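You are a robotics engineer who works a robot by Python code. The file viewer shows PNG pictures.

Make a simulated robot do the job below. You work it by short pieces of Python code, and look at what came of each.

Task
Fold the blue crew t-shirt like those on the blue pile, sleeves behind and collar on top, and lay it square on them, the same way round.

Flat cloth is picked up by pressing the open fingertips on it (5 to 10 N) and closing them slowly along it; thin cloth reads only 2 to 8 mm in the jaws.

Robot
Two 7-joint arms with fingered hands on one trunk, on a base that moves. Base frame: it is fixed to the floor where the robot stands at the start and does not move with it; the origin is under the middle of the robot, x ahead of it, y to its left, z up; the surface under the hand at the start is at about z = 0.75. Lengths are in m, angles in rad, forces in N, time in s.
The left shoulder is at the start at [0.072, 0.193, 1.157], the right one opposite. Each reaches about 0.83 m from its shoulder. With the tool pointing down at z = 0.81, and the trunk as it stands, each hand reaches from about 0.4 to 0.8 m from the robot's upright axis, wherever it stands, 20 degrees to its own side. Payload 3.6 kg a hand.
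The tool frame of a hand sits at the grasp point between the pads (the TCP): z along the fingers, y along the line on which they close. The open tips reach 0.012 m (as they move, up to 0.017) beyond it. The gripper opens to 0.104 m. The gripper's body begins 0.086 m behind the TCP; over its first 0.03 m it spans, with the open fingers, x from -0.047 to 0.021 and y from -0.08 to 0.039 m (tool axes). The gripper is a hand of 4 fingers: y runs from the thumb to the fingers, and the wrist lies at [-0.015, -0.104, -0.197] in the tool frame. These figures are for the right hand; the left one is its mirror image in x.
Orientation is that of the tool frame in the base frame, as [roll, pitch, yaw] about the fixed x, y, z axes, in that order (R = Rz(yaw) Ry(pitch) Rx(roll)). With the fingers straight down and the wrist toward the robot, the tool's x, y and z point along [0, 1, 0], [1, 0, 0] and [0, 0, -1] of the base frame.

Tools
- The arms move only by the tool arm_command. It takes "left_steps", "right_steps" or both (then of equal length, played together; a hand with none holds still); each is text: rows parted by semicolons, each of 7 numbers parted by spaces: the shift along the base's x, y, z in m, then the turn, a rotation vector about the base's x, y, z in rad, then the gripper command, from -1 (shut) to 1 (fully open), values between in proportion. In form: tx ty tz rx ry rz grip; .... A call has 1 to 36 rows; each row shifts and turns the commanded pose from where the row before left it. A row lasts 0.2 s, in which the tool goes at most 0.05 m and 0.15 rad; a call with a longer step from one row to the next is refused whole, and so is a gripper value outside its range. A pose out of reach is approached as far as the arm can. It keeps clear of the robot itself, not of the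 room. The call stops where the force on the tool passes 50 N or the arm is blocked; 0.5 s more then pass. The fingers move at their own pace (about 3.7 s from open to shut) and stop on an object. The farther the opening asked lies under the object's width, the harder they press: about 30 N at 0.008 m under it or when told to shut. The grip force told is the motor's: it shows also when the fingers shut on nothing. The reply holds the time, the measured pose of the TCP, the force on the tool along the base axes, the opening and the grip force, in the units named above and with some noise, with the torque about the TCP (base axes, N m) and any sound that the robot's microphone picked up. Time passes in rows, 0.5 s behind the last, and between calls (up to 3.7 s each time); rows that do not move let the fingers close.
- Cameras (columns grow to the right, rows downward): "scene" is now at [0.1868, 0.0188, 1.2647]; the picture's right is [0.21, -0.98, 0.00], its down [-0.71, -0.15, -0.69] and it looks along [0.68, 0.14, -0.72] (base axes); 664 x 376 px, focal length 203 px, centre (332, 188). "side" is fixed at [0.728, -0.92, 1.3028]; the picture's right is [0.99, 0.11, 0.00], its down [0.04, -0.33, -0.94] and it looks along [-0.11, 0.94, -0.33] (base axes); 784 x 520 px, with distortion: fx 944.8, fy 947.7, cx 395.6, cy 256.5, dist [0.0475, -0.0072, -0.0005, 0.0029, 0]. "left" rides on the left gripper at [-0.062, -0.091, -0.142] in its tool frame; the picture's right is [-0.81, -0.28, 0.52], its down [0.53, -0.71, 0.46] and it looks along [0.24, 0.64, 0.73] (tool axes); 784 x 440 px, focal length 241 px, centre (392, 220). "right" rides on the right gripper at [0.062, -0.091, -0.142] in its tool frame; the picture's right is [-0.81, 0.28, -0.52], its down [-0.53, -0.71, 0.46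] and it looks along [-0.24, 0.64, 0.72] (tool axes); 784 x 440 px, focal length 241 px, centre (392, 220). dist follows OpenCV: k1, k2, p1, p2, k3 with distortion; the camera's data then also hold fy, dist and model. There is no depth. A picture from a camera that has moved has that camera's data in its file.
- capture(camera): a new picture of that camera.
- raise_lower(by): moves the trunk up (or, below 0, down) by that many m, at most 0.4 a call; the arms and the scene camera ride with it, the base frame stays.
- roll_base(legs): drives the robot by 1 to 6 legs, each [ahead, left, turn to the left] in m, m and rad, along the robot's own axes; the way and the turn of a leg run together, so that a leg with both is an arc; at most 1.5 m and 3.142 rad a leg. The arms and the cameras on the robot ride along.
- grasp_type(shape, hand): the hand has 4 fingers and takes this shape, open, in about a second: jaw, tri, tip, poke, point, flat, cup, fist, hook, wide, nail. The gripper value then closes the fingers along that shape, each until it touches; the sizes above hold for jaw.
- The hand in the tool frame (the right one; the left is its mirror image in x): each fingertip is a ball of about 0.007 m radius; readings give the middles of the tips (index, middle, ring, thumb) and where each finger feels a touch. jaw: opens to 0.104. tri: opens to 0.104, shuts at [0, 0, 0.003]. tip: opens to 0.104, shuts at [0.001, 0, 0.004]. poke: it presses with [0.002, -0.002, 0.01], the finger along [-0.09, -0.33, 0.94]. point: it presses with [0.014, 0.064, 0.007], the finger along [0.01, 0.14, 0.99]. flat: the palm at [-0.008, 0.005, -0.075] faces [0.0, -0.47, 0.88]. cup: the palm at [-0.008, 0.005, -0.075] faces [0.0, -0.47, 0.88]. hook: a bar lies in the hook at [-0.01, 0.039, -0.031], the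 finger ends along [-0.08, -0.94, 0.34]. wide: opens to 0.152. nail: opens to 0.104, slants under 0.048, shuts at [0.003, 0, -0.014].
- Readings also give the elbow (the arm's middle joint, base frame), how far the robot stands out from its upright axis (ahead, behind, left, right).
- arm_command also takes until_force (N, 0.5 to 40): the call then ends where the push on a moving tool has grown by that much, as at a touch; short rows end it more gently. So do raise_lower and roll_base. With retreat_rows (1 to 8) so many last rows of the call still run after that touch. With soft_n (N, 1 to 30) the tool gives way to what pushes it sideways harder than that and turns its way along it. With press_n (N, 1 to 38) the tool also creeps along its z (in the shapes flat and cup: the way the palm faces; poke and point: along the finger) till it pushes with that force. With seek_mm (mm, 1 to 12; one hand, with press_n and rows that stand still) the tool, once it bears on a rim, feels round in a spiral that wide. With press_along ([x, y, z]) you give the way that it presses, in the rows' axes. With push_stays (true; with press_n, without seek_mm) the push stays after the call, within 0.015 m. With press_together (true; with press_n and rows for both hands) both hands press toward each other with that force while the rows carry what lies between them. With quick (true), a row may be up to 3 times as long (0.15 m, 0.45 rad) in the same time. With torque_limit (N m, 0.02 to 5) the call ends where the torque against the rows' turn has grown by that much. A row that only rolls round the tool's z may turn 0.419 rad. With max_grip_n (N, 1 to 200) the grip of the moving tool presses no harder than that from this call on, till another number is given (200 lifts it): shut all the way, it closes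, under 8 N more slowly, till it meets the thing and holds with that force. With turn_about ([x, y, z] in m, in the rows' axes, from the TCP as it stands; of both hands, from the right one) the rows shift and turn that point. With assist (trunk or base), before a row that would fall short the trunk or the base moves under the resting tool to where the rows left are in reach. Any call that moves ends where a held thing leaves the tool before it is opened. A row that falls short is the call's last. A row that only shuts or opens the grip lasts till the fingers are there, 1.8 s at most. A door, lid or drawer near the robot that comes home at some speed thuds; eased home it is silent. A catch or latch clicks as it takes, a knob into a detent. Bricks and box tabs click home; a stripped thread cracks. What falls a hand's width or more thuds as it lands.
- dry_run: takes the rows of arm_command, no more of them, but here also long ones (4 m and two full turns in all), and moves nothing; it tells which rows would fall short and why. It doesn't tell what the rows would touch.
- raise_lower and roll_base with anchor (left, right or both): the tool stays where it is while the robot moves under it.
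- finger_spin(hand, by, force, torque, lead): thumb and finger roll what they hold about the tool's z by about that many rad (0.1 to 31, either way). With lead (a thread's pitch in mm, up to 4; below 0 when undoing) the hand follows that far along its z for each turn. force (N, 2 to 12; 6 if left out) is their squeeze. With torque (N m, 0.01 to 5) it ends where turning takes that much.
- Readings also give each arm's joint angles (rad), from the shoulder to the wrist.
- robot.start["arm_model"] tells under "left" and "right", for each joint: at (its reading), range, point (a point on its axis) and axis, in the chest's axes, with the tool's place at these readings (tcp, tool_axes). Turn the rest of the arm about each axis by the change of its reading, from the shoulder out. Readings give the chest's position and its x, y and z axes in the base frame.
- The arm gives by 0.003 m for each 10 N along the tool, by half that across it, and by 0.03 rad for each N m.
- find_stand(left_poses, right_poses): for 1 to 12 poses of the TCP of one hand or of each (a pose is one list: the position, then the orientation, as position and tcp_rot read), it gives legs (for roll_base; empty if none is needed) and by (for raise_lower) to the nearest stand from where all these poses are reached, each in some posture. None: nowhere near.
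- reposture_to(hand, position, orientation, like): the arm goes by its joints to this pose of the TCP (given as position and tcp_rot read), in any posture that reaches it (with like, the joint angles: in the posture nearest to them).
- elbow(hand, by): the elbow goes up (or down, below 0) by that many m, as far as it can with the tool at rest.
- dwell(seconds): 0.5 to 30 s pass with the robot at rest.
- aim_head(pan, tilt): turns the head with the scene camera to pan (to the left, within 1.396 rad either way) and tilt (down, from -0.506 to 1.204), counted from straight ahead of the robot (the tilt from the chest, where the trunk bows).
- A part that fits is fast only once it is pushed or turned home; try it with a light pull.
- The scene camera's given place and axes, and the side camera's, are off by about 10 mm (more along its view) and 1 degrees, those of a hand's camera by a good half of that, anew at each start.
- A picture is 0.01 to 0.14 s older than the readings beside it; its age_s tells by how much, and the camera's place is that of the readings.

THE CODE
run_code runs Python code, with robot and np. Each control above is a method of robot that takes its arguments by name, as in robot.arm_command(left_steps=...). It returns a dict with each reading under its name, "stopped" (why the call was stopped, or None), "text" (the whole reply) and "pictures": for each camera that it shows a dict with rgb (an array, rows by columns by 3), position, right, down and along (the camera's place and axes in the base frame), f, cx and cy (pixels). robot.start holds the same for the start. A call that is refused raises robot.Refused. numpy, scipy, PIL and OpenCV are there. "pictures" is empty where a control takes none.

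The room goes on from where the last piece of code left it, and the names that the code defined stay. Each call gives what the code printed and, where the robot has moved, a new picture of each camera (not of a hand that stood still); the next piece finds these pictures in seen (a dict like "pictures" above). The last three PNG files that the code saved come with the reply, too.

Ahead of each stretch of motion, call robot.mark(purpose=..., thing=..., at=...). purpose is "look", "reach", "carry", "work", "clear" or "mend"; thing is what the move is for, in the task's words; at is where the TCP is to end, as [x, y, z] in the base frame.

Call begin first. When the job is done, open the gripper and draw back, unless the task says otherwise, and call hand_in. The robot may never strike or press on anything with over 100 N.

Request:
begin()

```text
The code runs in /workdir/runs/start0.
time_s: 0.0
left_position: [0.4025, 0.2645, 0.9748]
left_tcp_rot: [-3.138, 0.0, 1.571]
left_contact_force: [0.0, 0.0, 0.0]
left_wrist_torque: [0.0, 0.0, 0.0]
left_finger_gap: 0.1038
left_finger_force: 0.0
left_shape: jaw
left_fingertips: [[-0.0054, 0.0581, 0.0025], [0.0111, 0.0589, 0.0041], [0.0279, 0.0598, 0.0004], [0.0003, -0.059, 0.0017]]
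left_joint angles: [0.796, 0.792, 0.117, 2.51, 0.864, -1.955, 0.604]
left_elbow: [0.162, 0.417, 0.957]
right_position: [0.4664, -0.1483, 0.988]
right_tcp_rot: [3.142, 0.0, 1.571]
right_contact_force: [0.0, 0.0, 0.0]
right_wrist_torque: [0.0, 0.0, 0.0]
right_finger_gap: 0.1038
right_finger_force: 0.0
right_shape: jaw
right_fingertips: [[0.0058, 0.0577, 0.0027], [-0.0112, 0.0594, 0.0038], [-0.0277, 0.0595, -0.0002], [0.0002, -0.0593, 0.0021]]
right_joint angles: [1.686, 0.904, -1.014, 2.327, 0.923, -1.714, 1.196]
right_elbow: [0.275, -0.422, 1.09]
trunk travel left (down, up): [-0.39, 0.146]
robot x, y, heading: [-0.0005, 0.0006, 0.005]
stands out: [0.54, 0.26, 0.5, 0.5]
chest position: [0.055, 0.0, 1.1664]
chest axes: [[0.8745, 0.0, -0.485], [0.0, 1.0, 0.0], [0.485, 0.0, 0.8745]]
head pan, tilt: [0.208, 0.805]
at 0 s; pictures: scene, right, left, side
```

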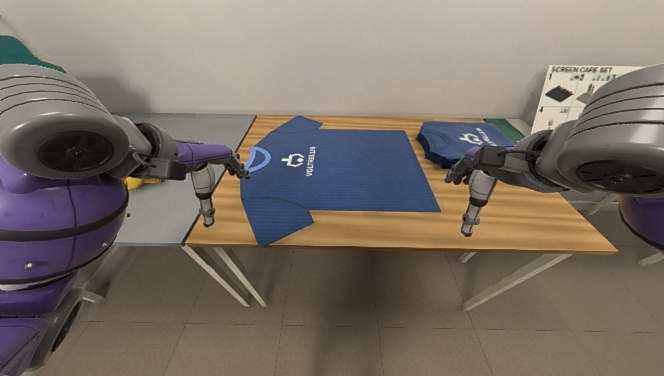

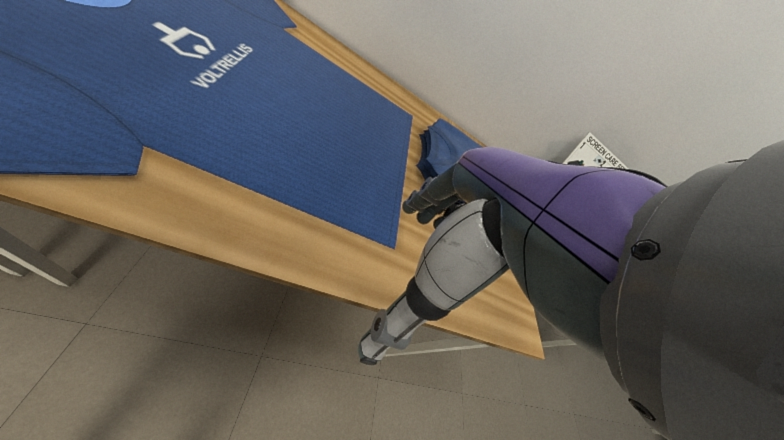

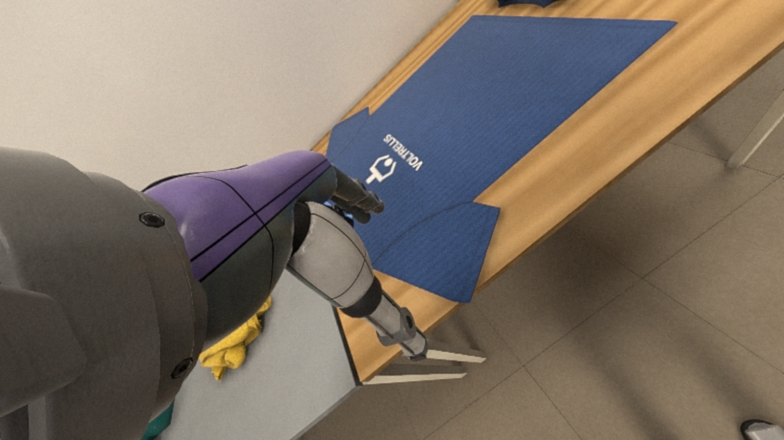

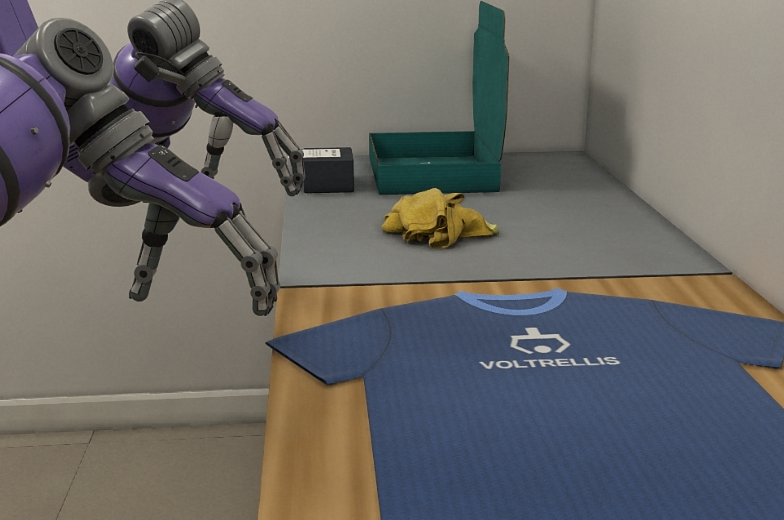

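```python
import numpy as np, cv2
from PIL import Image
st=robot.start
print(st.keys())
P=st['pictures']
for k,v in P.items():
    print(k,{a:(b if a!='rgb' else b.shape) for a,b in v.items()})
print(st['arm_model'])
def up(img,box,s,name):
    x0,y0,x1,y1=box
    c=cv2.resize(img[y0:y1,x0:x1],None,fx=s,fy=s,interpolation=cv2.INTER_CUBIC)
    Image.fromarray(c).save(name)
up(P['scene']['rgb'],(170,90,640,270),3,'a.png')
up(P['scene']['rgb'],(400,100,540,190),8,'b.png')
```

```text
dict_keys(['stopped', 'text', 'time_s', 'left_position', 'left_tcp_rot', 'left_contact_force', 'left_wrist_torque', 'left_finger_gap', 'left_finger_force', 'left_shape', 'left_fingertips', 'left_joint angles', 'left_elbow', 'right_position', 'right_tcp_rot', 'right_contact_force', 'right_wrist_torque', 'right_finger_gap', 'right_finger_force', 'right_shape', 'right_fingertips', 'right_joint angles', 'right_elbow', 'trunk travel left (down, up)', 'robot x, y, heading', 'stands out', 'chest position', 'chest axes', 'head pan, tilt', 'pictures', 'arm_model'])
scene {'position': array([0.1868, 0.0188, 1.2647]), 'right': array([ 0.2068, -0.9784,  0.    ]), 'down': array([-0.7052, -0.1491, -0.6932]), 'along': array([ 0.6782,  0.1433, -0.7208]), 'f': 203.1, 'cx': 332.0, 'cy': 188.0, 'age_s': 0.024, 'rgb': (376, 664, 3)}
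right {'position': array([ 0.3751, -0.0857,  1.1301]), 'right': array([ 0.2759, -0.81  ,  0.5176]), 'down': array([-0.7135, -0.5333, -0.4544]), 'along': array([ 0.6441, -0.2439, -0.725 ]), 'f': 241.1, 'cx': 392.0, 'cy': 220.0, 'age_s': 0.039, 'rgb': (440, 784, 3)}
left {'position': array([0.3128, 0.2021, 1.1168]), 'right': array([-0.2778, -0.8111, -0.5148]), 'down': array([-0.7151,  0.5323, -0.4531]), 'along': array([ 0.6415,  0.2422, -0.7279]), 'f': 241.1, 'cx': 392.0, 'cy': 220.0, 'age_s': 0.033, 'rgb': (440, 784, 3)}
side {'position': array([ 0.728 , -0.92  ,  1.3028]), 'right': array([0.9936, 0.1131, 0.    ]), 'down': array([ 0.0371, -0.3256, -0.9448]), 'along': array([-0.1069,  0.9387, -0.3277]), 'f': 944.8, 'cx': 395.6, 'cy': 256.5, 'fy': 947.7, 'dist': array([ 0.0475, -0.0072, -0.0005,  0.0029,  0.    ]), 'model': 'radial', 'age_s': 0.043, 'rgb': (520, 784, 3)}
{'left': {'at': [0.79639, 0.79238, 0.11624, 2.50926, 0.86324, -1.95494, 0.60406], 'range': [[-1.15192, 2.96706], [-0.40143, 2.56563], [-2.56563, 2.56563], [0.03491, 2.51327], [-2.86234, 2.86234], [-2.00713, 2.00713], [-3.00197, 3.00197]], 'point': [[0.02, 0.1246, 0.0], [0.02, 0.1926, 0.0], [0.067, 0.2593, -0.046], [0.1951, 0.4171, -0.1308], [0.216, 0.3828, -0.0429], [0.2103, 0.2798, 0.1236], [0.2605, 0.2797, 0.101]], 'axis': [[0.0, -1.0, 0.0], [0.6992, 0.0, 0.7149], [-0.502, -0.712, 0.491], [0.5867, -0.6974, -0.4117], [0.0293, 0.5263, -0.8498], [-0.2337, -0.823, -0.5177], [-0.912, 0.001, 0.4102]], 'slides': [False, False, False, False, False, False, False], 'tcp': [0.3968, 0.2645, 0.001], 'tool_axes': [[0.0009, 1.0, -0.0004], [0.8764, -0.0006, 0.4815], [0.4815, -0.0008, -0.8764]]}, 'right': {'at': [1.68512, 0.90356, -1.01334, 2.32565, 0.92345, -1.71391, 1.1952], 'range': [[-1.15192, 2.96706], [-0.40143, 2.56563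], [-2.56563, 2.56563], [0.03491, 2.51327], [-2.86234, 2.86234], [-2.00713, 2.00713], [-3.00197, 3.00197]], 'point': [[0.02, -0.1246, 0.0], [0.02, -0.1926, 0.0], [0.0775, -0.2661, 0.0066], [0.2294, -0.4224, 0.0396], [0.256, -0.3437, 0.089], [0.2594, -0.1634, 0.1654], [0.3096, -0.1634, 0.143]], 'axis': [[0.0, -1.0, 0.0], [0.1141, 0.0, -0.9935], [0.6148, -0.7856, 0.0706], [-0.5097, -0.3274, 0.7956], [0.0171, 0.9207, 0.3898], [0.3788, -0.3668, 0.8497], [0.9134, 0.0005, -0.407]], 'slides': [False, False, False, False, False, False, False], 'tcp': [0.4463, -0.1483, 0.0434], 'tool_axes': [[-0.0005, 1.0, 0.0002], [0.8748, 0.0003, 0.4845], [0.4845, 0.0004, -0.8748]]}}
at 0 s; pictures: a.png, b.png
```

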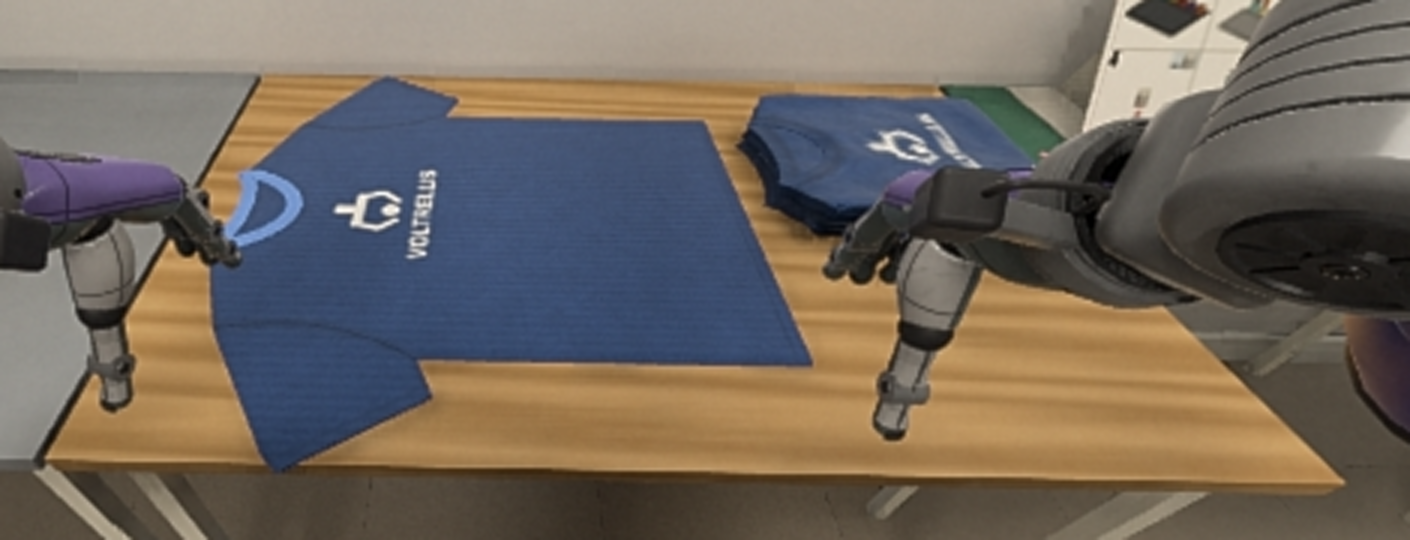

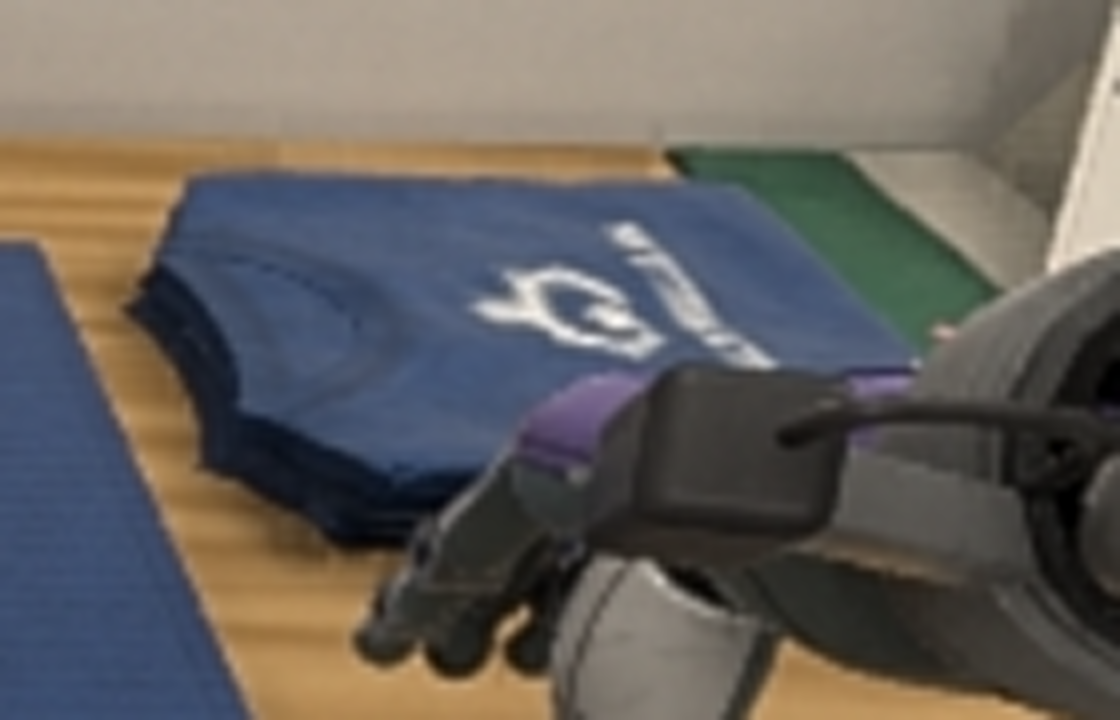

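```python
def ray(c,u,v):
    if 'dist' in c:
        K=np.array([[c['f'],0,c['cx']],[0,c['fy'],c['cy']],[0,0,1]])
        p=cv2.undistortPoints(np.array([[[u,v]]],float),K,np.array(c['dist']))[0,0]
        a,b=p
    else:
        a=(u-c['cx'])/c['f']; b=(v-c['cy'])/c['f']
    return np.array(c['along'])+a*np.array(c['right'])+b*np.array(c['down'])
def onz(c,u,v,z=0.75):
    d=ray(c,u,v); p=np.array(c['position']); t=(z-p[2])/d[2]; return p+t*d
def proj(c,X):
    X=np.asarray(X,float); d=X-np.array(c['position'])
    zz=d@np.array(c['along']); a=d@np.array(c['right'])/zz; b=d@np.array(c['down'])/zz
    if 'dist' in c:
        k1,k2,p1,p2,k3=c['dist']; r2=a*a+b*b; s=1+k1*r2+k2*r2*r2+k3*r2**3
        a,b=a*s+2*p1*a*b+p2*(r2+2*a*a), b*s+p1*(r2+2*b*b)+2*p2*a*b
        u=c['cx']+c['f']*a; v=c['cy']+c['fy']*b
    else:
        u=c['cx']+c['f']*a; v=c['cy']+c['f']*b
    u=np.where(zz>0.01,u,-1e4); v=np.where(zz>0.01,v,-1e4)
    return u,v
def top(c,name=None,z=0.75,xr=(0.3,1.3),yr=(-0.9,0.6),s=900,grid=0.1):
    H=int((xr[1]-xr[0])*s); W=int((yr[1]-yr[0])*s)
    ys=yr[1]-np.arange(W)/s; xs=xr[1]-np.arange(H)/s
    YY,XX=np.meshgrid(ys,xs)
    u,v=proj(c,np.stack([XX,YY,np.full_like(XX,z)],-1))
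    im=cv2.remap(c['rgb'],u.astype(np.float32),v.astype(np.float32),cv2.INTER_CUBIC)
    im=np.ascontiguousarray(im)
    if grid:
        ov=im.copy()
        for x in np.arange(np.ceil(xr[0]/grid)*grid,xr[1],grid):
            r=int(round((xr[1]-x)*s)); cv2.line(ov,(0,r),(W,r),(255,255,0),1); cv2.putText(im,'%.2f'%x,(2,r-2),0,0.45,(255,0,0),1);cv2.putText(ov,'%.2f'%x,(2,r-2),0,0.45,(255,0,0),1)
        for y in np.arange(np.ceil(yr[0]/grid)*grid,yr[1],grid):
            cc=int(round((yr[1]-y)*s)); cv2.line(ov,(cc,0),(cc,H),(255,255,0),1); cv2.putText(im,'%.2f'%y,(cc+2,12),0,0.45,(255,0,0),1);cv2.putText(ov,'%.2f'%y,(cc+2,12),0,0.45,(255,0,0),1)
        im=cv2.addWeighted(im,0.65,ov,0.35,0)
    if name: Image.fromarray(im).save(name)
    return im
top(P['scene'],'a.png');top(P['right'],'b.png');top(P['side'],'c.png');
```

```text
at 0 s; pictures: a.png, b.png, c.png
```

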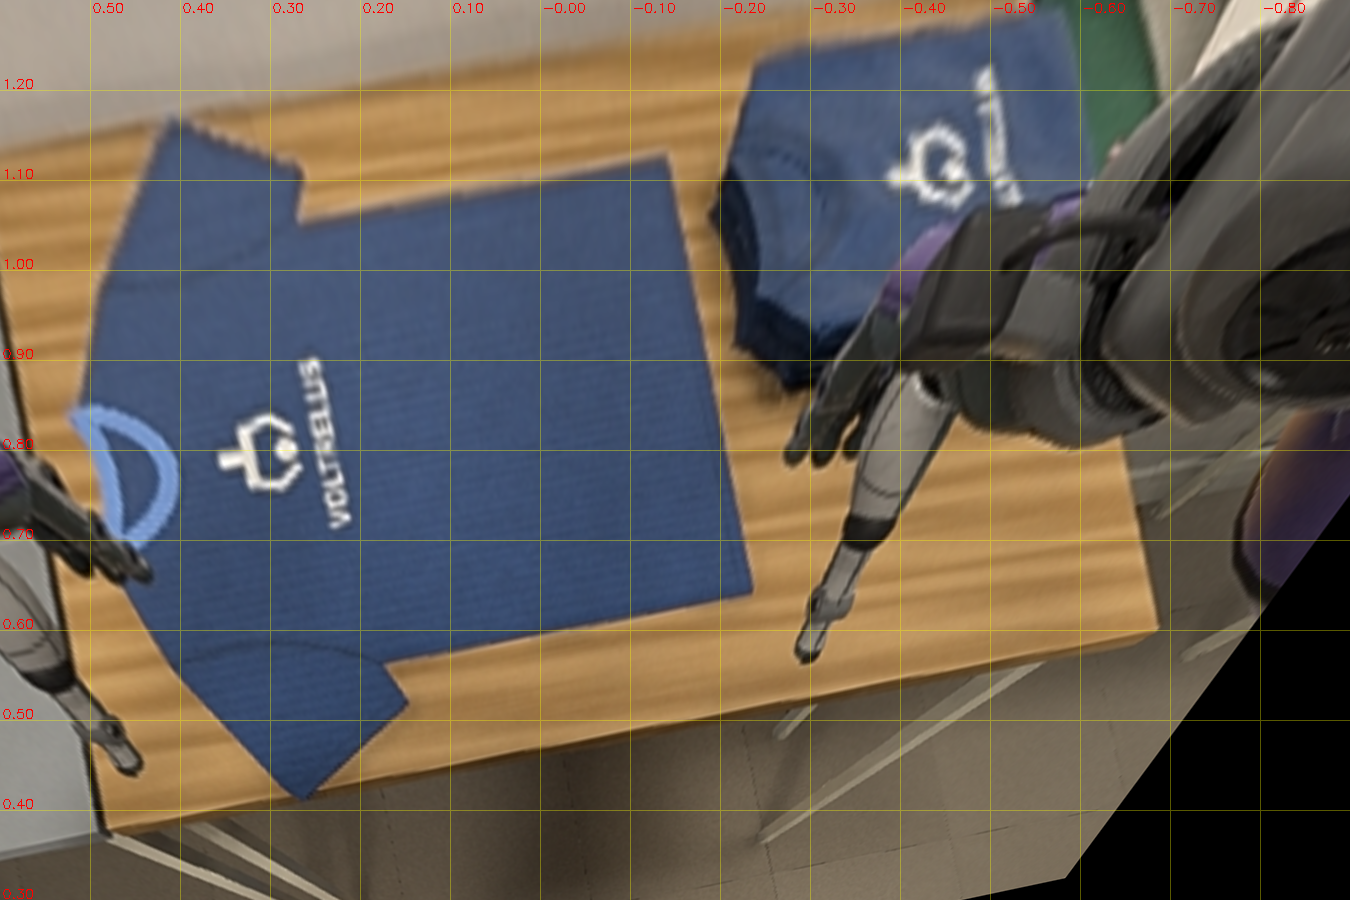

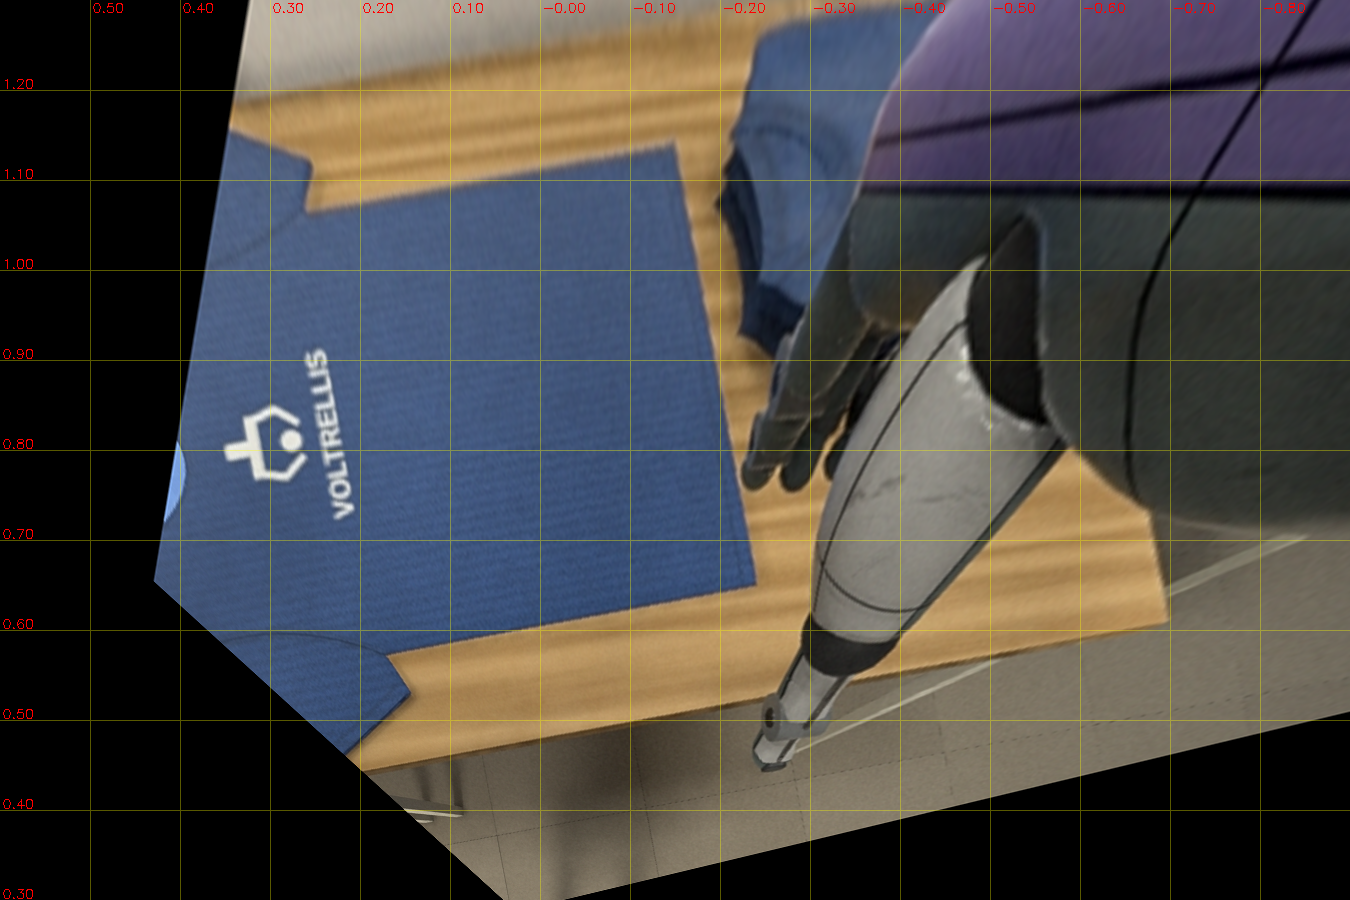

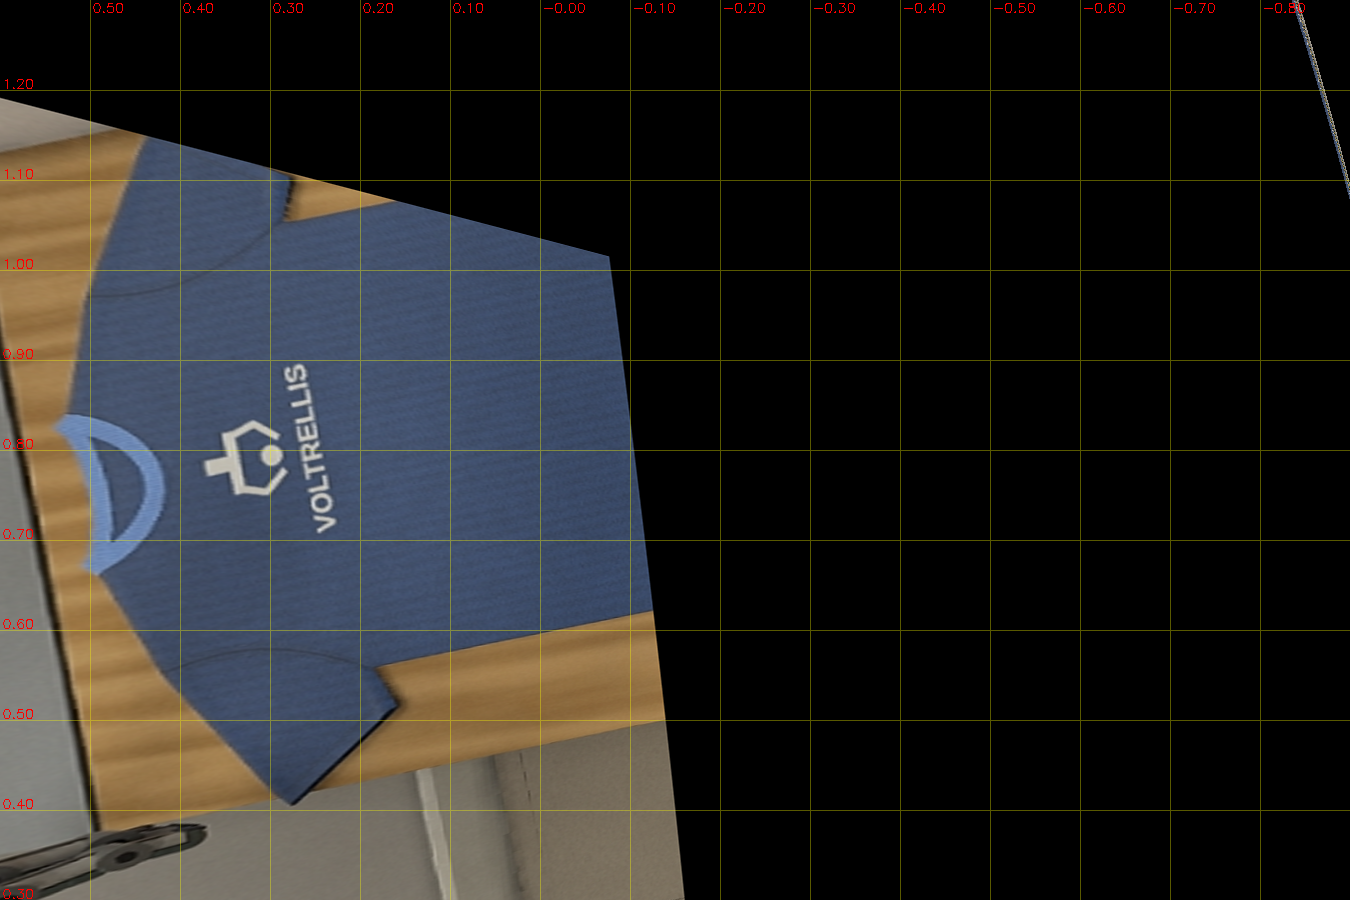

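```python
up(P['side']['rgb'],(250,270,620,420),4,'a.png')
up(P['right']['rgb'],(330,90,520,270),6,'b.png')
up(P['left']['rgb'],(320,0,784,440),2.5,'c.png')
for z in (0.0,0.1,0.2,0.3): print(z,onz(P['left'],745,425,z).round(3), onz(P['left'],727,165,z).round(3), onz(P['left'],486,360,z).round(3))
```

```text
0.0 [ 0.09  -0.093  0.   ] [ 0.662 -0.637  0.   ] [0.423 0.422 0.   ]
0.1 [ 0.11  -0.066  0.1  ] [ 0.631 -0.562  0.1  ] [0.413 0.403 0.1  ]
0.2 [ 0.129 -0.04   0.2  ] [ 0.599 -0.486  0.2  ] [0.404 0.383 0.2  ]
0.3 [ 0.149 -0.013  0.3  ] [ 0.568 -0.411  0.3  ] [0.394 0.363 0.3  ]
at 0 s; pictures: a.png, b.png, c.png
```

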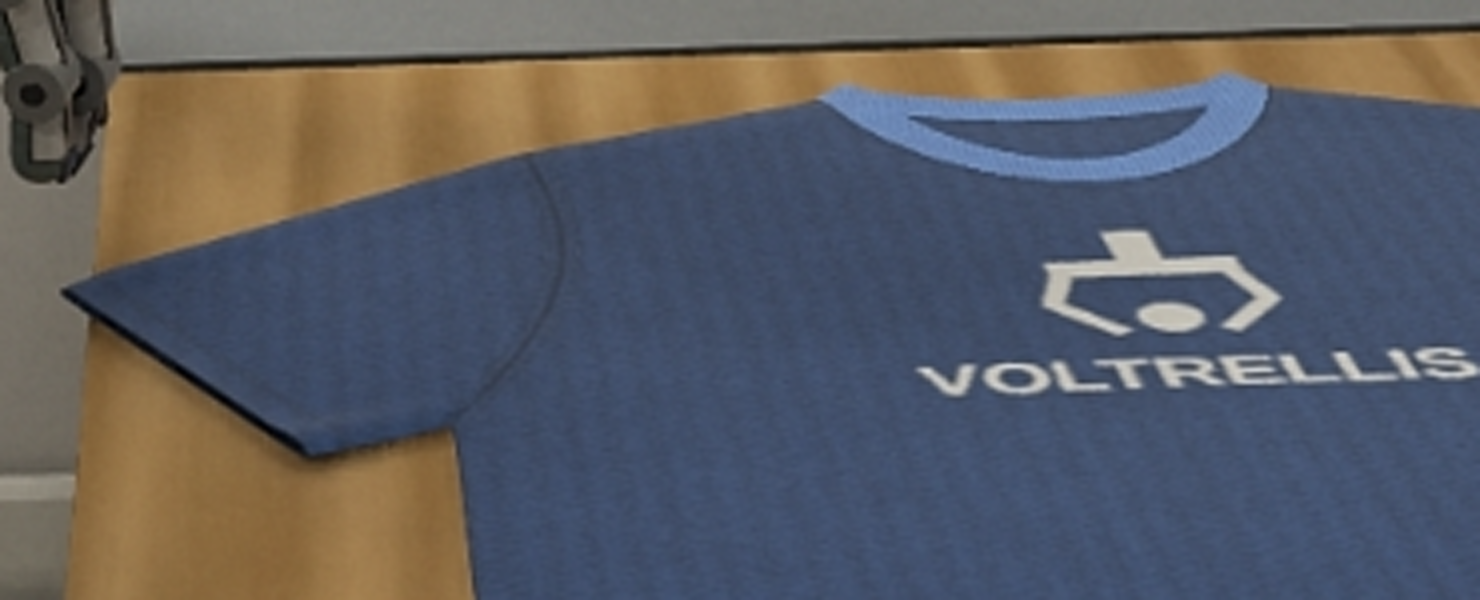

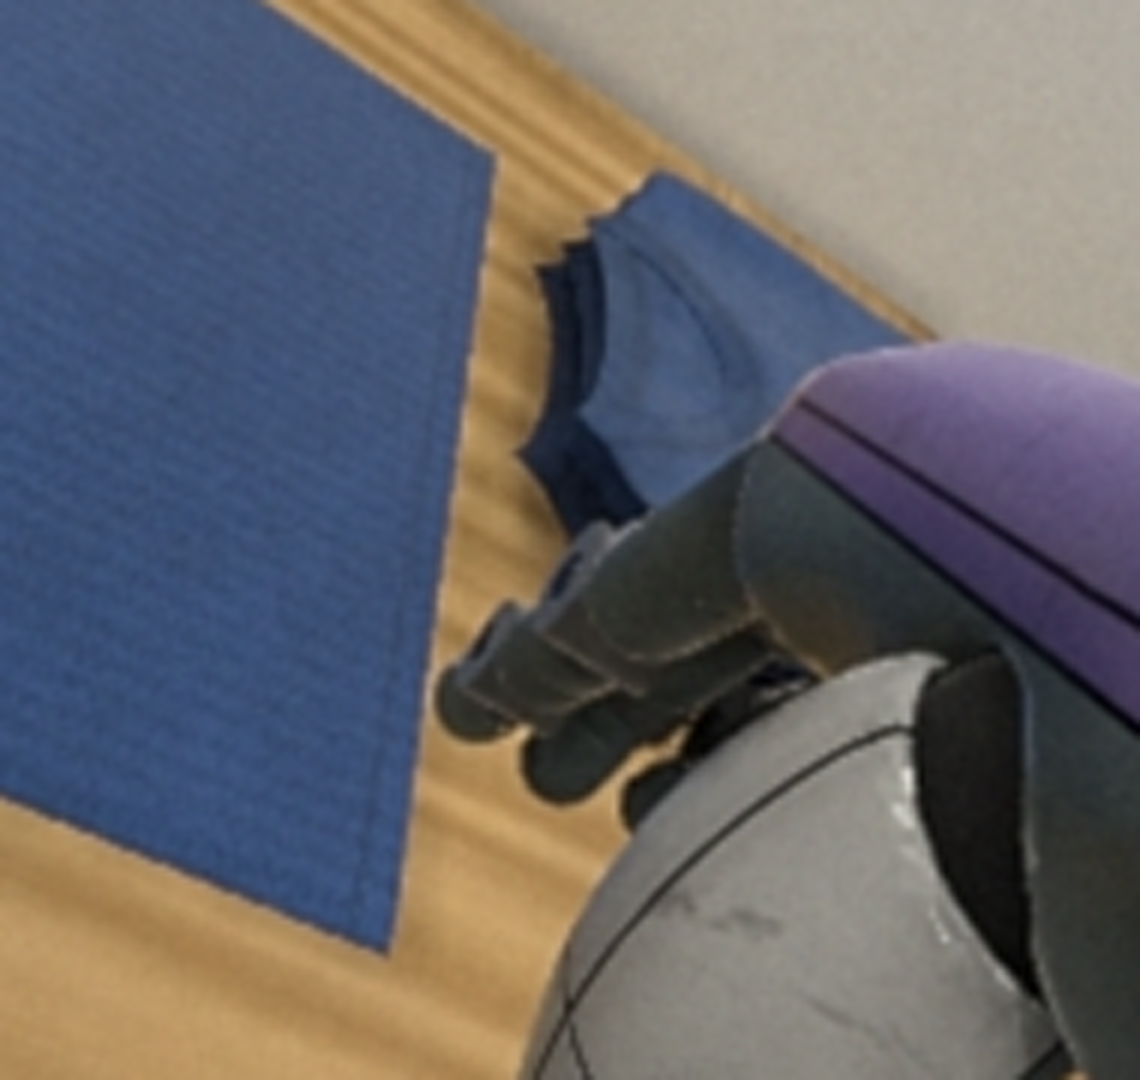

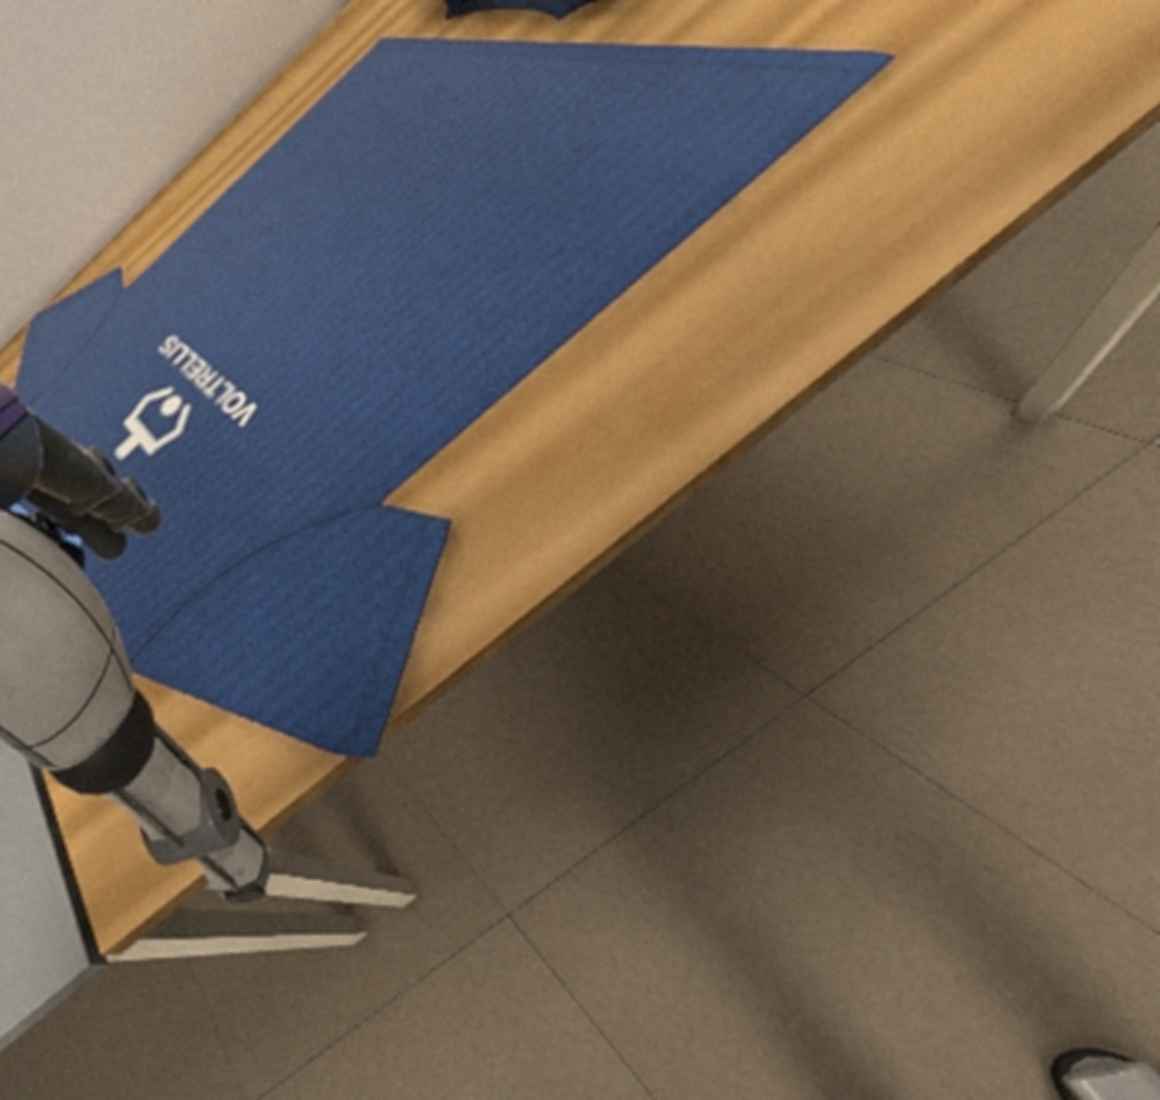

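```python
TH=0.191
U=np.array([np.cos(TH),np.sin(TH),0]);V=np.array([-np.sin(TH),np.cos(TH),0]);Z=np.array([0,0,1.])
def T(p): p=np.asarray(p); return np.array([p@U,p@V,p[2]])
def B(u,v,z): return u*U+v*V+z*Z
def tri(obs):
    A=np.zeros((3,3));b=np.zeros(3)
    for c,u,v in obs:
        d=ray(c,u,v);d/=np.linalg.norm(d);M=np.eye(3)-np.outer(d,d);A+=M;b+=M@c['position']
    X=np.linalg.solve(A,b)
    return X,[np.round(np.array(proj(c,X))-[u,v],1) for c,u,v in obs]
R_,L_,S_,D_=P['right'],P['left'],P['scene'],P['side']
pts={'hem near':[(R_,330+388/6,90+953/6),(L_,320+893/2.5,56/2.5),(S_,170+812/3,90+366/3)],
'hem far':[(R_,330+497/6,90+155/6),(L_,320+380/2.5,38/2.5),(S_,170+706/3,90+121/3)],
'armpit near':[(R_,143,146),(L_,320+385/2.5,503/2.5),(S_,170+417/3,90+359/3),(D_,250+455/4,270+428/4)],
'cuff near low':[(R_,137,175),(L_,320+451/2.5,520/2.5),(S_,170+432/3,90+398/3),(D_,250+312/4,270+457/4)],
'cuff near tip':[(L_,320+376/2.5,756/2.5),(S_,170+278/3,90+472/3),(D_,250+62/4,270+291/4)],
'pile near collar top':[(R_,330+580/6,90+412/6),(S_,400+238/8,100+410/8)],
'pile near collar bot':[(R_,330+517/6,90+453/6),(S_,400+198/8,100+467/8),(L_,320+558/2.5,18/2.5)],
'pile far collar bot':[(R_,330+536/6,90+267/6),(S_,400+125/8,100+307/8),(L_,320+446/2.5,18/2.5)],
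'pile far shoulder top':[(R_,330+658/6,90+170/6),(S_,400+190/8,100+177/8)],
}
for k,o in pts.items():
    X,e=tri(o); print(k,T(X).round(3),e)
    print('    ',[T(onz(*a)).round(3)[:2] for a in o])
def topT(c,name=None,z=0.75,ur=(0.4,1.3),vr=(-0.9,0.55),s=900,grid=0.1):
    c2=dict(c); 
    for k in ('position','right','down','along'): c2[k]=T(np.array(c[k]))
    return top(c2,name,z,ur,vr,s,grid)
topT(S_,'a.png');topT(L_,'b.png');topT(S_,'c.png',z=0.795,ur=(0.7,1.2),vr=(-0.85,-0.3),s=1800,grid=0.05);
```

```text
hem near [ 0.599 -0.365  0.74 ] [array([-0.7,  0.4]), array([1.6, 2.8]), array([ 0.6, -1.9])]
     [array([ 0.593, -0.36 ]), array([ 0.598, -0.356]), array([ 0.583, -0.353])]
hem far [ 1.112 -0.37   0.736] [array([-0.9,  0.7]), array([0.9, 0.7]), array([ 0.2, -1.4])]
     [array([ 1.092, -0.365]), array([ 1.091, -0.353]), array([ 1.075, -0.356])]
armpit near [0.586 0.06  0.755] [array([-5.5,  0.8]), array([0.4, 0.1]), array([ 0.9, -1.2]), array([1. , 1.2])]
     [array([0.593, 0.059]), array([0.59 , 0.059]), array([0.585, 0.063]), array([0.585, 0.073])]
cuff near low [0.54  0.041 0.755] [array([-7.2,  1. ]), array([2.2, 0.9]), array([ 0.8, -2.2]), array([1.7, 1.9])]
     [array([0.548, 0.039]), array([0.547, 0.041]), array([0.536, 0.043]), array([0.538, 0.056])]
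cuff near tip [0.454 0.174 0.758] [array([1.8, 3.7]), array([ 0.7, -1.6]), array([0.6, 0.1])]
     [array([0.461, 0.174]), array([0.453, 0.178]), array([0.451, 0.192])]
pile near collar top [ 0.852 -0.392  0.794] [array([-1.7,  0.9]), array([ 0.9, -1. ])]
     [array([ 0.925, -0.429]), array([ 0.906, -0.421])]
pile near collar bot [ 0.885 -0.399  0.737] [array([-1. ,  0.4]), array([ 0.5, -1.7]), array([1.3, 1.6])]
     [array([ 0.871, -0.395]), array([ 0.856, -0.385]), array([ 0.875, -0.386])]
pile far collar bot [ 1.037 -0.402  0.736] [array([-0.8,  0.3]), array([ 0.4, -1.1]), array([0.8, 0.9])]
     [array([ 1.017, -0.396]), array([ 1.005, -0.387]), array([ 1.018, -0.385])]
pile far shoulder top [ 1.053 -0.423  0.808] [array([-1.3,  0.3]), array([ 0.8, -0.6])]
     [array([ 1.187, -0.478]), array([ 1.157, -0.469])]
at 0 s; pictures: a.png, b.png, c.png
```

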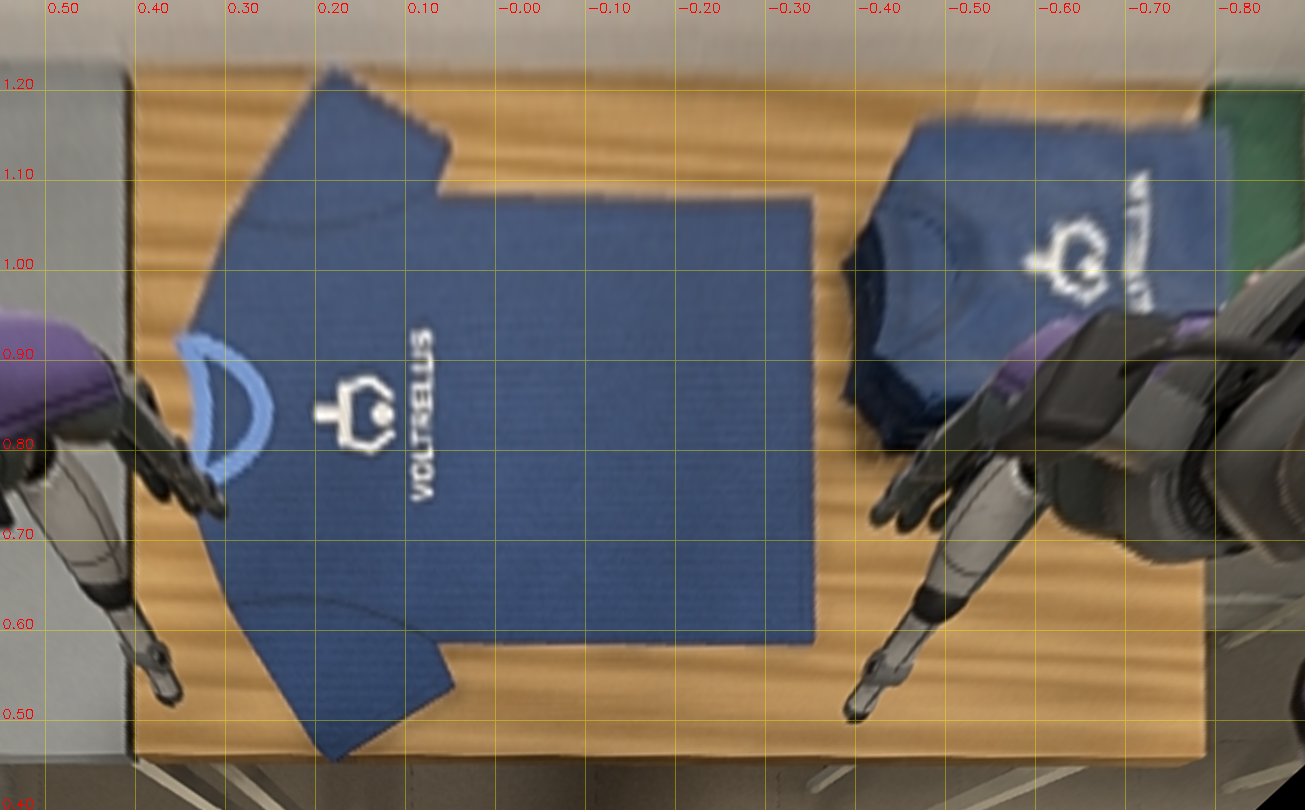

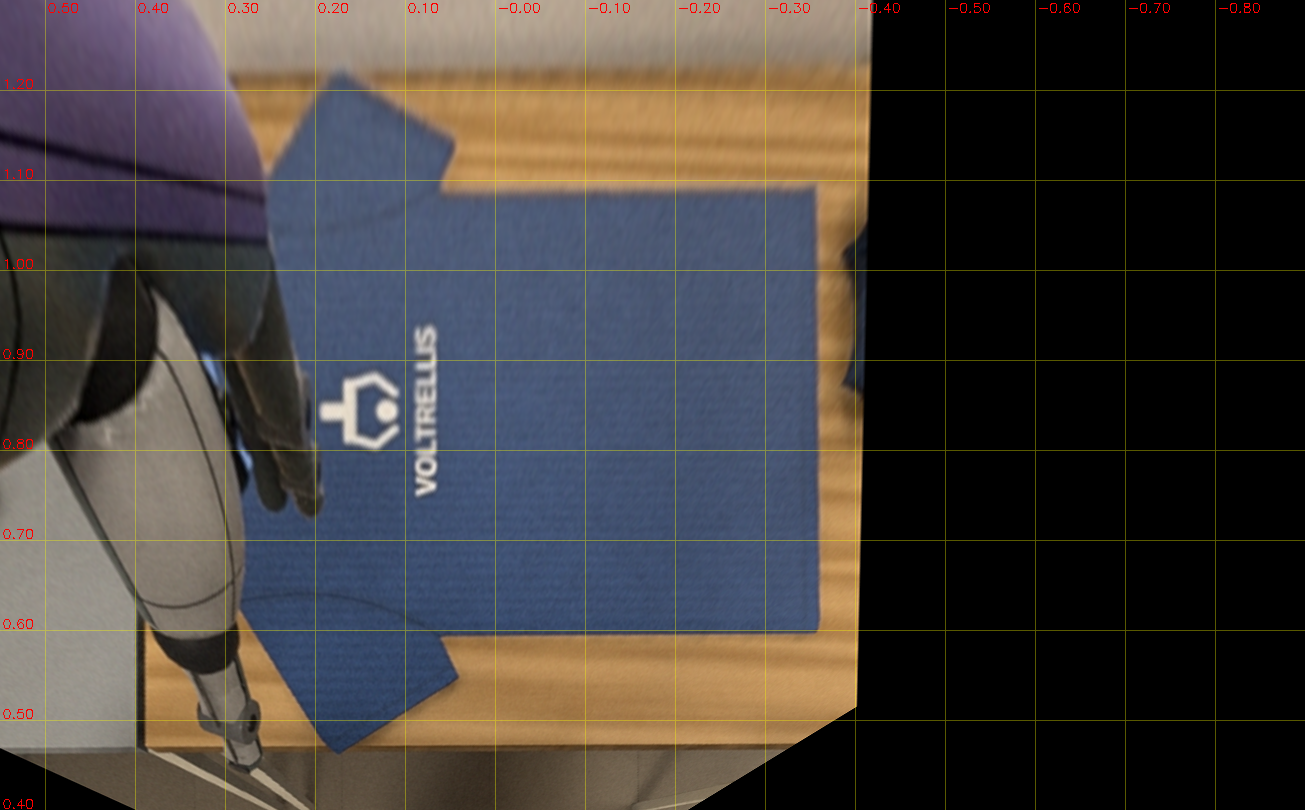

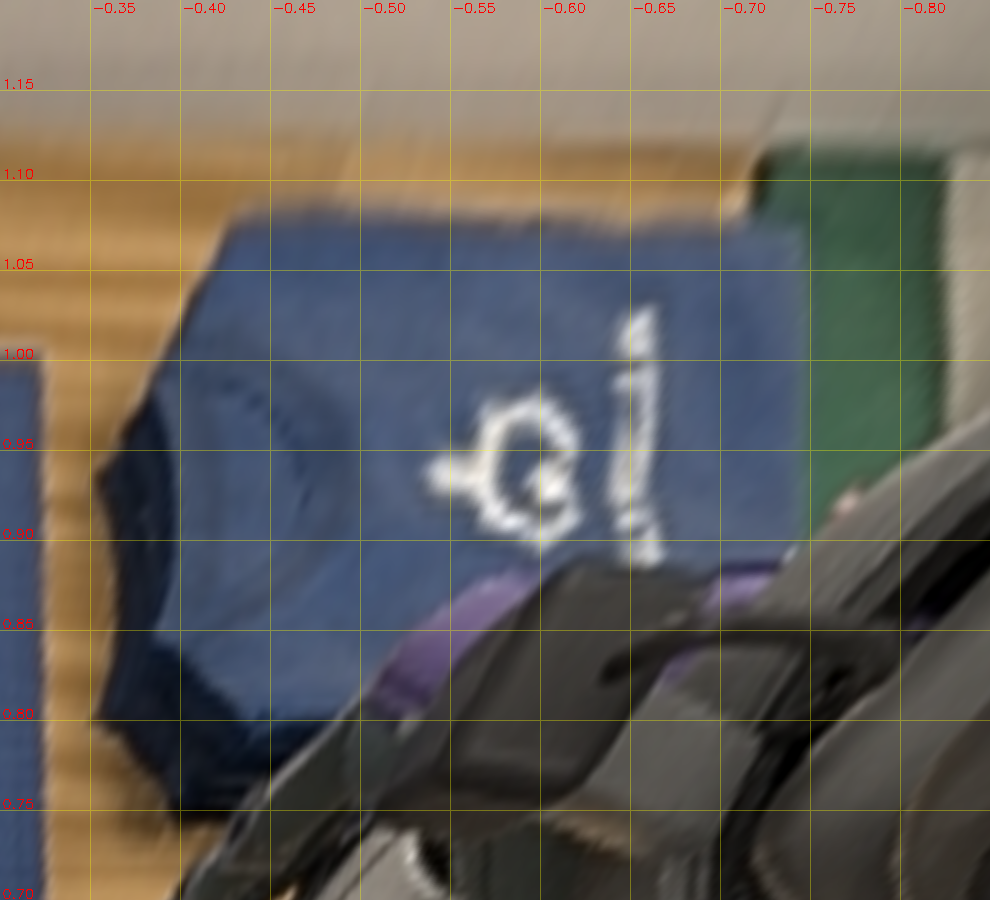

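```python
from scipy.spatial.transform import Rotation as Ro, Slerp
R0=np.array([[0,1,0],[1,0,0],[0,0,-1.]])  # columns: tool x,y,z
def ori(yaw=0,tilt=0,roll=0,th=None):
    # yaw about vertical from table-forward; tilt: fingers swing toward tool +y ; roll: about tool y
    th=TH if th is None else th
    return Ro.from_euler('z',th+yaw)*Ro.from_euler('y',-tilt)*Ro.from_euler('x',roll)*Ro.from_matrix(R0)
last=robot.start
def pose(h,r=None):
    r=r or last
    return np.array(r[h+'_position']),Ro.from_euler('xyz',r[h+'_tcp_rot'])
def rows(p0,r0,seq):
    out=[]
    for p,r,g in seq:
        d=p-p0; w=(r*r0.inv()).as_rotvec()
        out.append(' '.join('%.5f'%x for x in (*d,*w,g))); p0,r0=p,r
    return '; '.join(out)
def rel(u,v,z,bu=0.22,bv=-0.017): return np.array([u-bu,v-bv,z])
seqs={}
for h,v in (('left',0.29),('right',-0.322)):
    seqs[h]=[(rel(0.703,v,0.76),ori(th=0),0),(rel(0.69,v,1.0),ori(0,0.4,th=0),0),(rel(0.68,v,1.28),ori(0,0.6,th=0),0),(rel(0.97,v,1.0),ori(0,0.4,th=0),0),(rel(0.72,v,0.775),ori(0,0.45,th=0),0)]
r=robot.dry_run(left_steps=rows(*pose('left'),seqs['left']),right_steps=rows(*pose('right'),seqs['right']))
print(r['text'])
print(r.keys())
```

```text
every row is in reach
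left fingertips at the last pose, as now bent (base frame): [[0.554, 0.301, 0.798], [0.555, 0.318, 0.797], [0.554, 0.335, 0.801], [0.448, 0.307, 0.748]]
right fingertips at the last pose, as now bent (base frame): [[0.553, -0.299, 0.797], [0.555, -0.316, 0.797], [0.553, -0.333, 0.801], [0.448, -0.305, 0.748]]
dict_keys(['stopped', 'text', 'every row is in reach', 'left fingertips at the last pose, as now bent (base frame)', 'right fingertips at the last pose, as now bent (base frame)', 'pictures'])
at 0 s; pictures: scene, side
```

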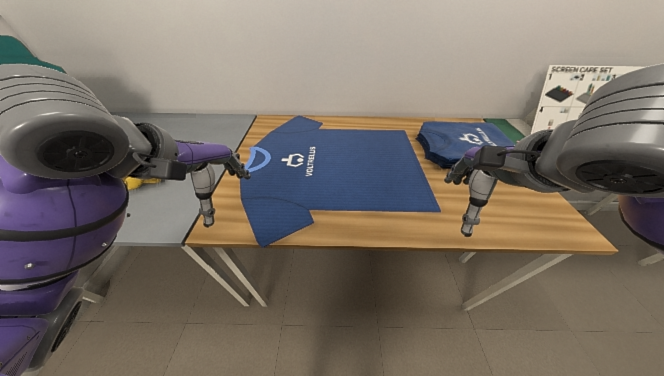

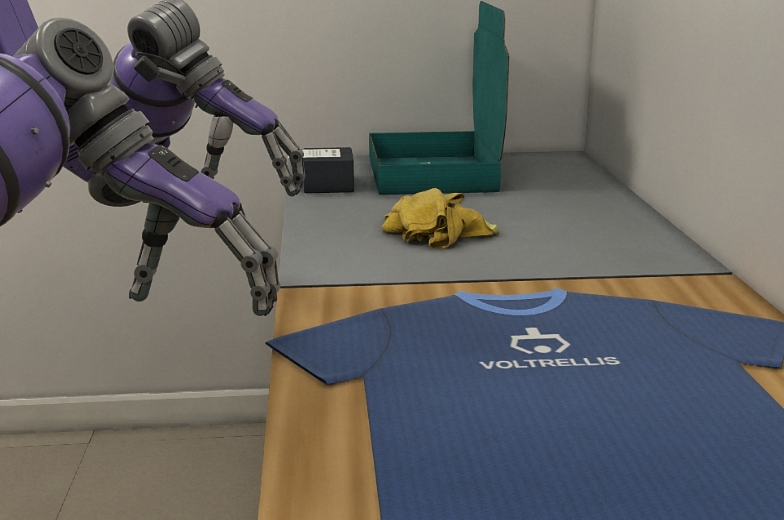

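```python
def dr(L,R):
    r=robot.dry_run(left_steps=rows(*pose('left'),L),right_steps=rows(*pose('right'),R))
    print(r['text'].split('left fingertips')[0]); return r
bu=0.22
for name,(uL,yL,uR,yR) in {'Lfar':(0.935,-np.pi/2,0.705,np.pi/2),'Rfar':(0.705,-np.pi/2,0.935,np.pi/2)}.items():
    print(name)
    def mk(u,yaw,sg):
        du=0.12
        return [(np.array([u-bu,0.017,0.80]),ori(yaw,0,th=0),0),(np.array([u-bu,0.017,0.76]),ori(yaw,0,th=0),0),(np.array([u-bu,0.017,1.18]),ori(yaw,0,th=0),0),
          (np.array([u+du-bu-0.03,0.2,1.18]),ori(yaw,0,th=0),0),(np.array([u+du-bu-0.03,-0.12,0.83]),ori(yaw,0.4*sg,th=0),0)]
    dr(mk(uL,yL,-1),mk(uR,yR,1))
```

```text
Lfar
left hand would fall short: row 1, 2, 3, 4, 5 (row 1: the arm is stretched; short by 0.064 m and 0.227 rad; no clear posture reaches the last pose from here; it does with the base 0.212 m ahead and -0.212 to the left; with assist the robot looks for a place from which the rows are in reach)
right hand would fall short: row 4, 5 (row 4: the arm would meet the other arm; short by 0.116 m and 0.0 rad; another posture of the arm reaches the last pose; with assist the robot looks for a place from which the rows are in reach)

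Rfar
left hand would fall short: row 5 (row 5: the arm would meet the other arm; short by 0.09 m and 0.07 rad; another posture of the arm reaches the last pose; with assist the robot looks for a place from which the rows are in reach)
right hand would fall short: row 1, 2, 3, 4, 5 (row 1: the arm is stretched; short by 0.062 m and 0.262 rad; no clear posture reaches the last pose from here; it does with the base 0.2 m ahead and 0.0 to the left and the trunk moved by -0.15; with assist the robot looks for a place from which the rows are in reach)
at 0 s; pictures: scene, side
```

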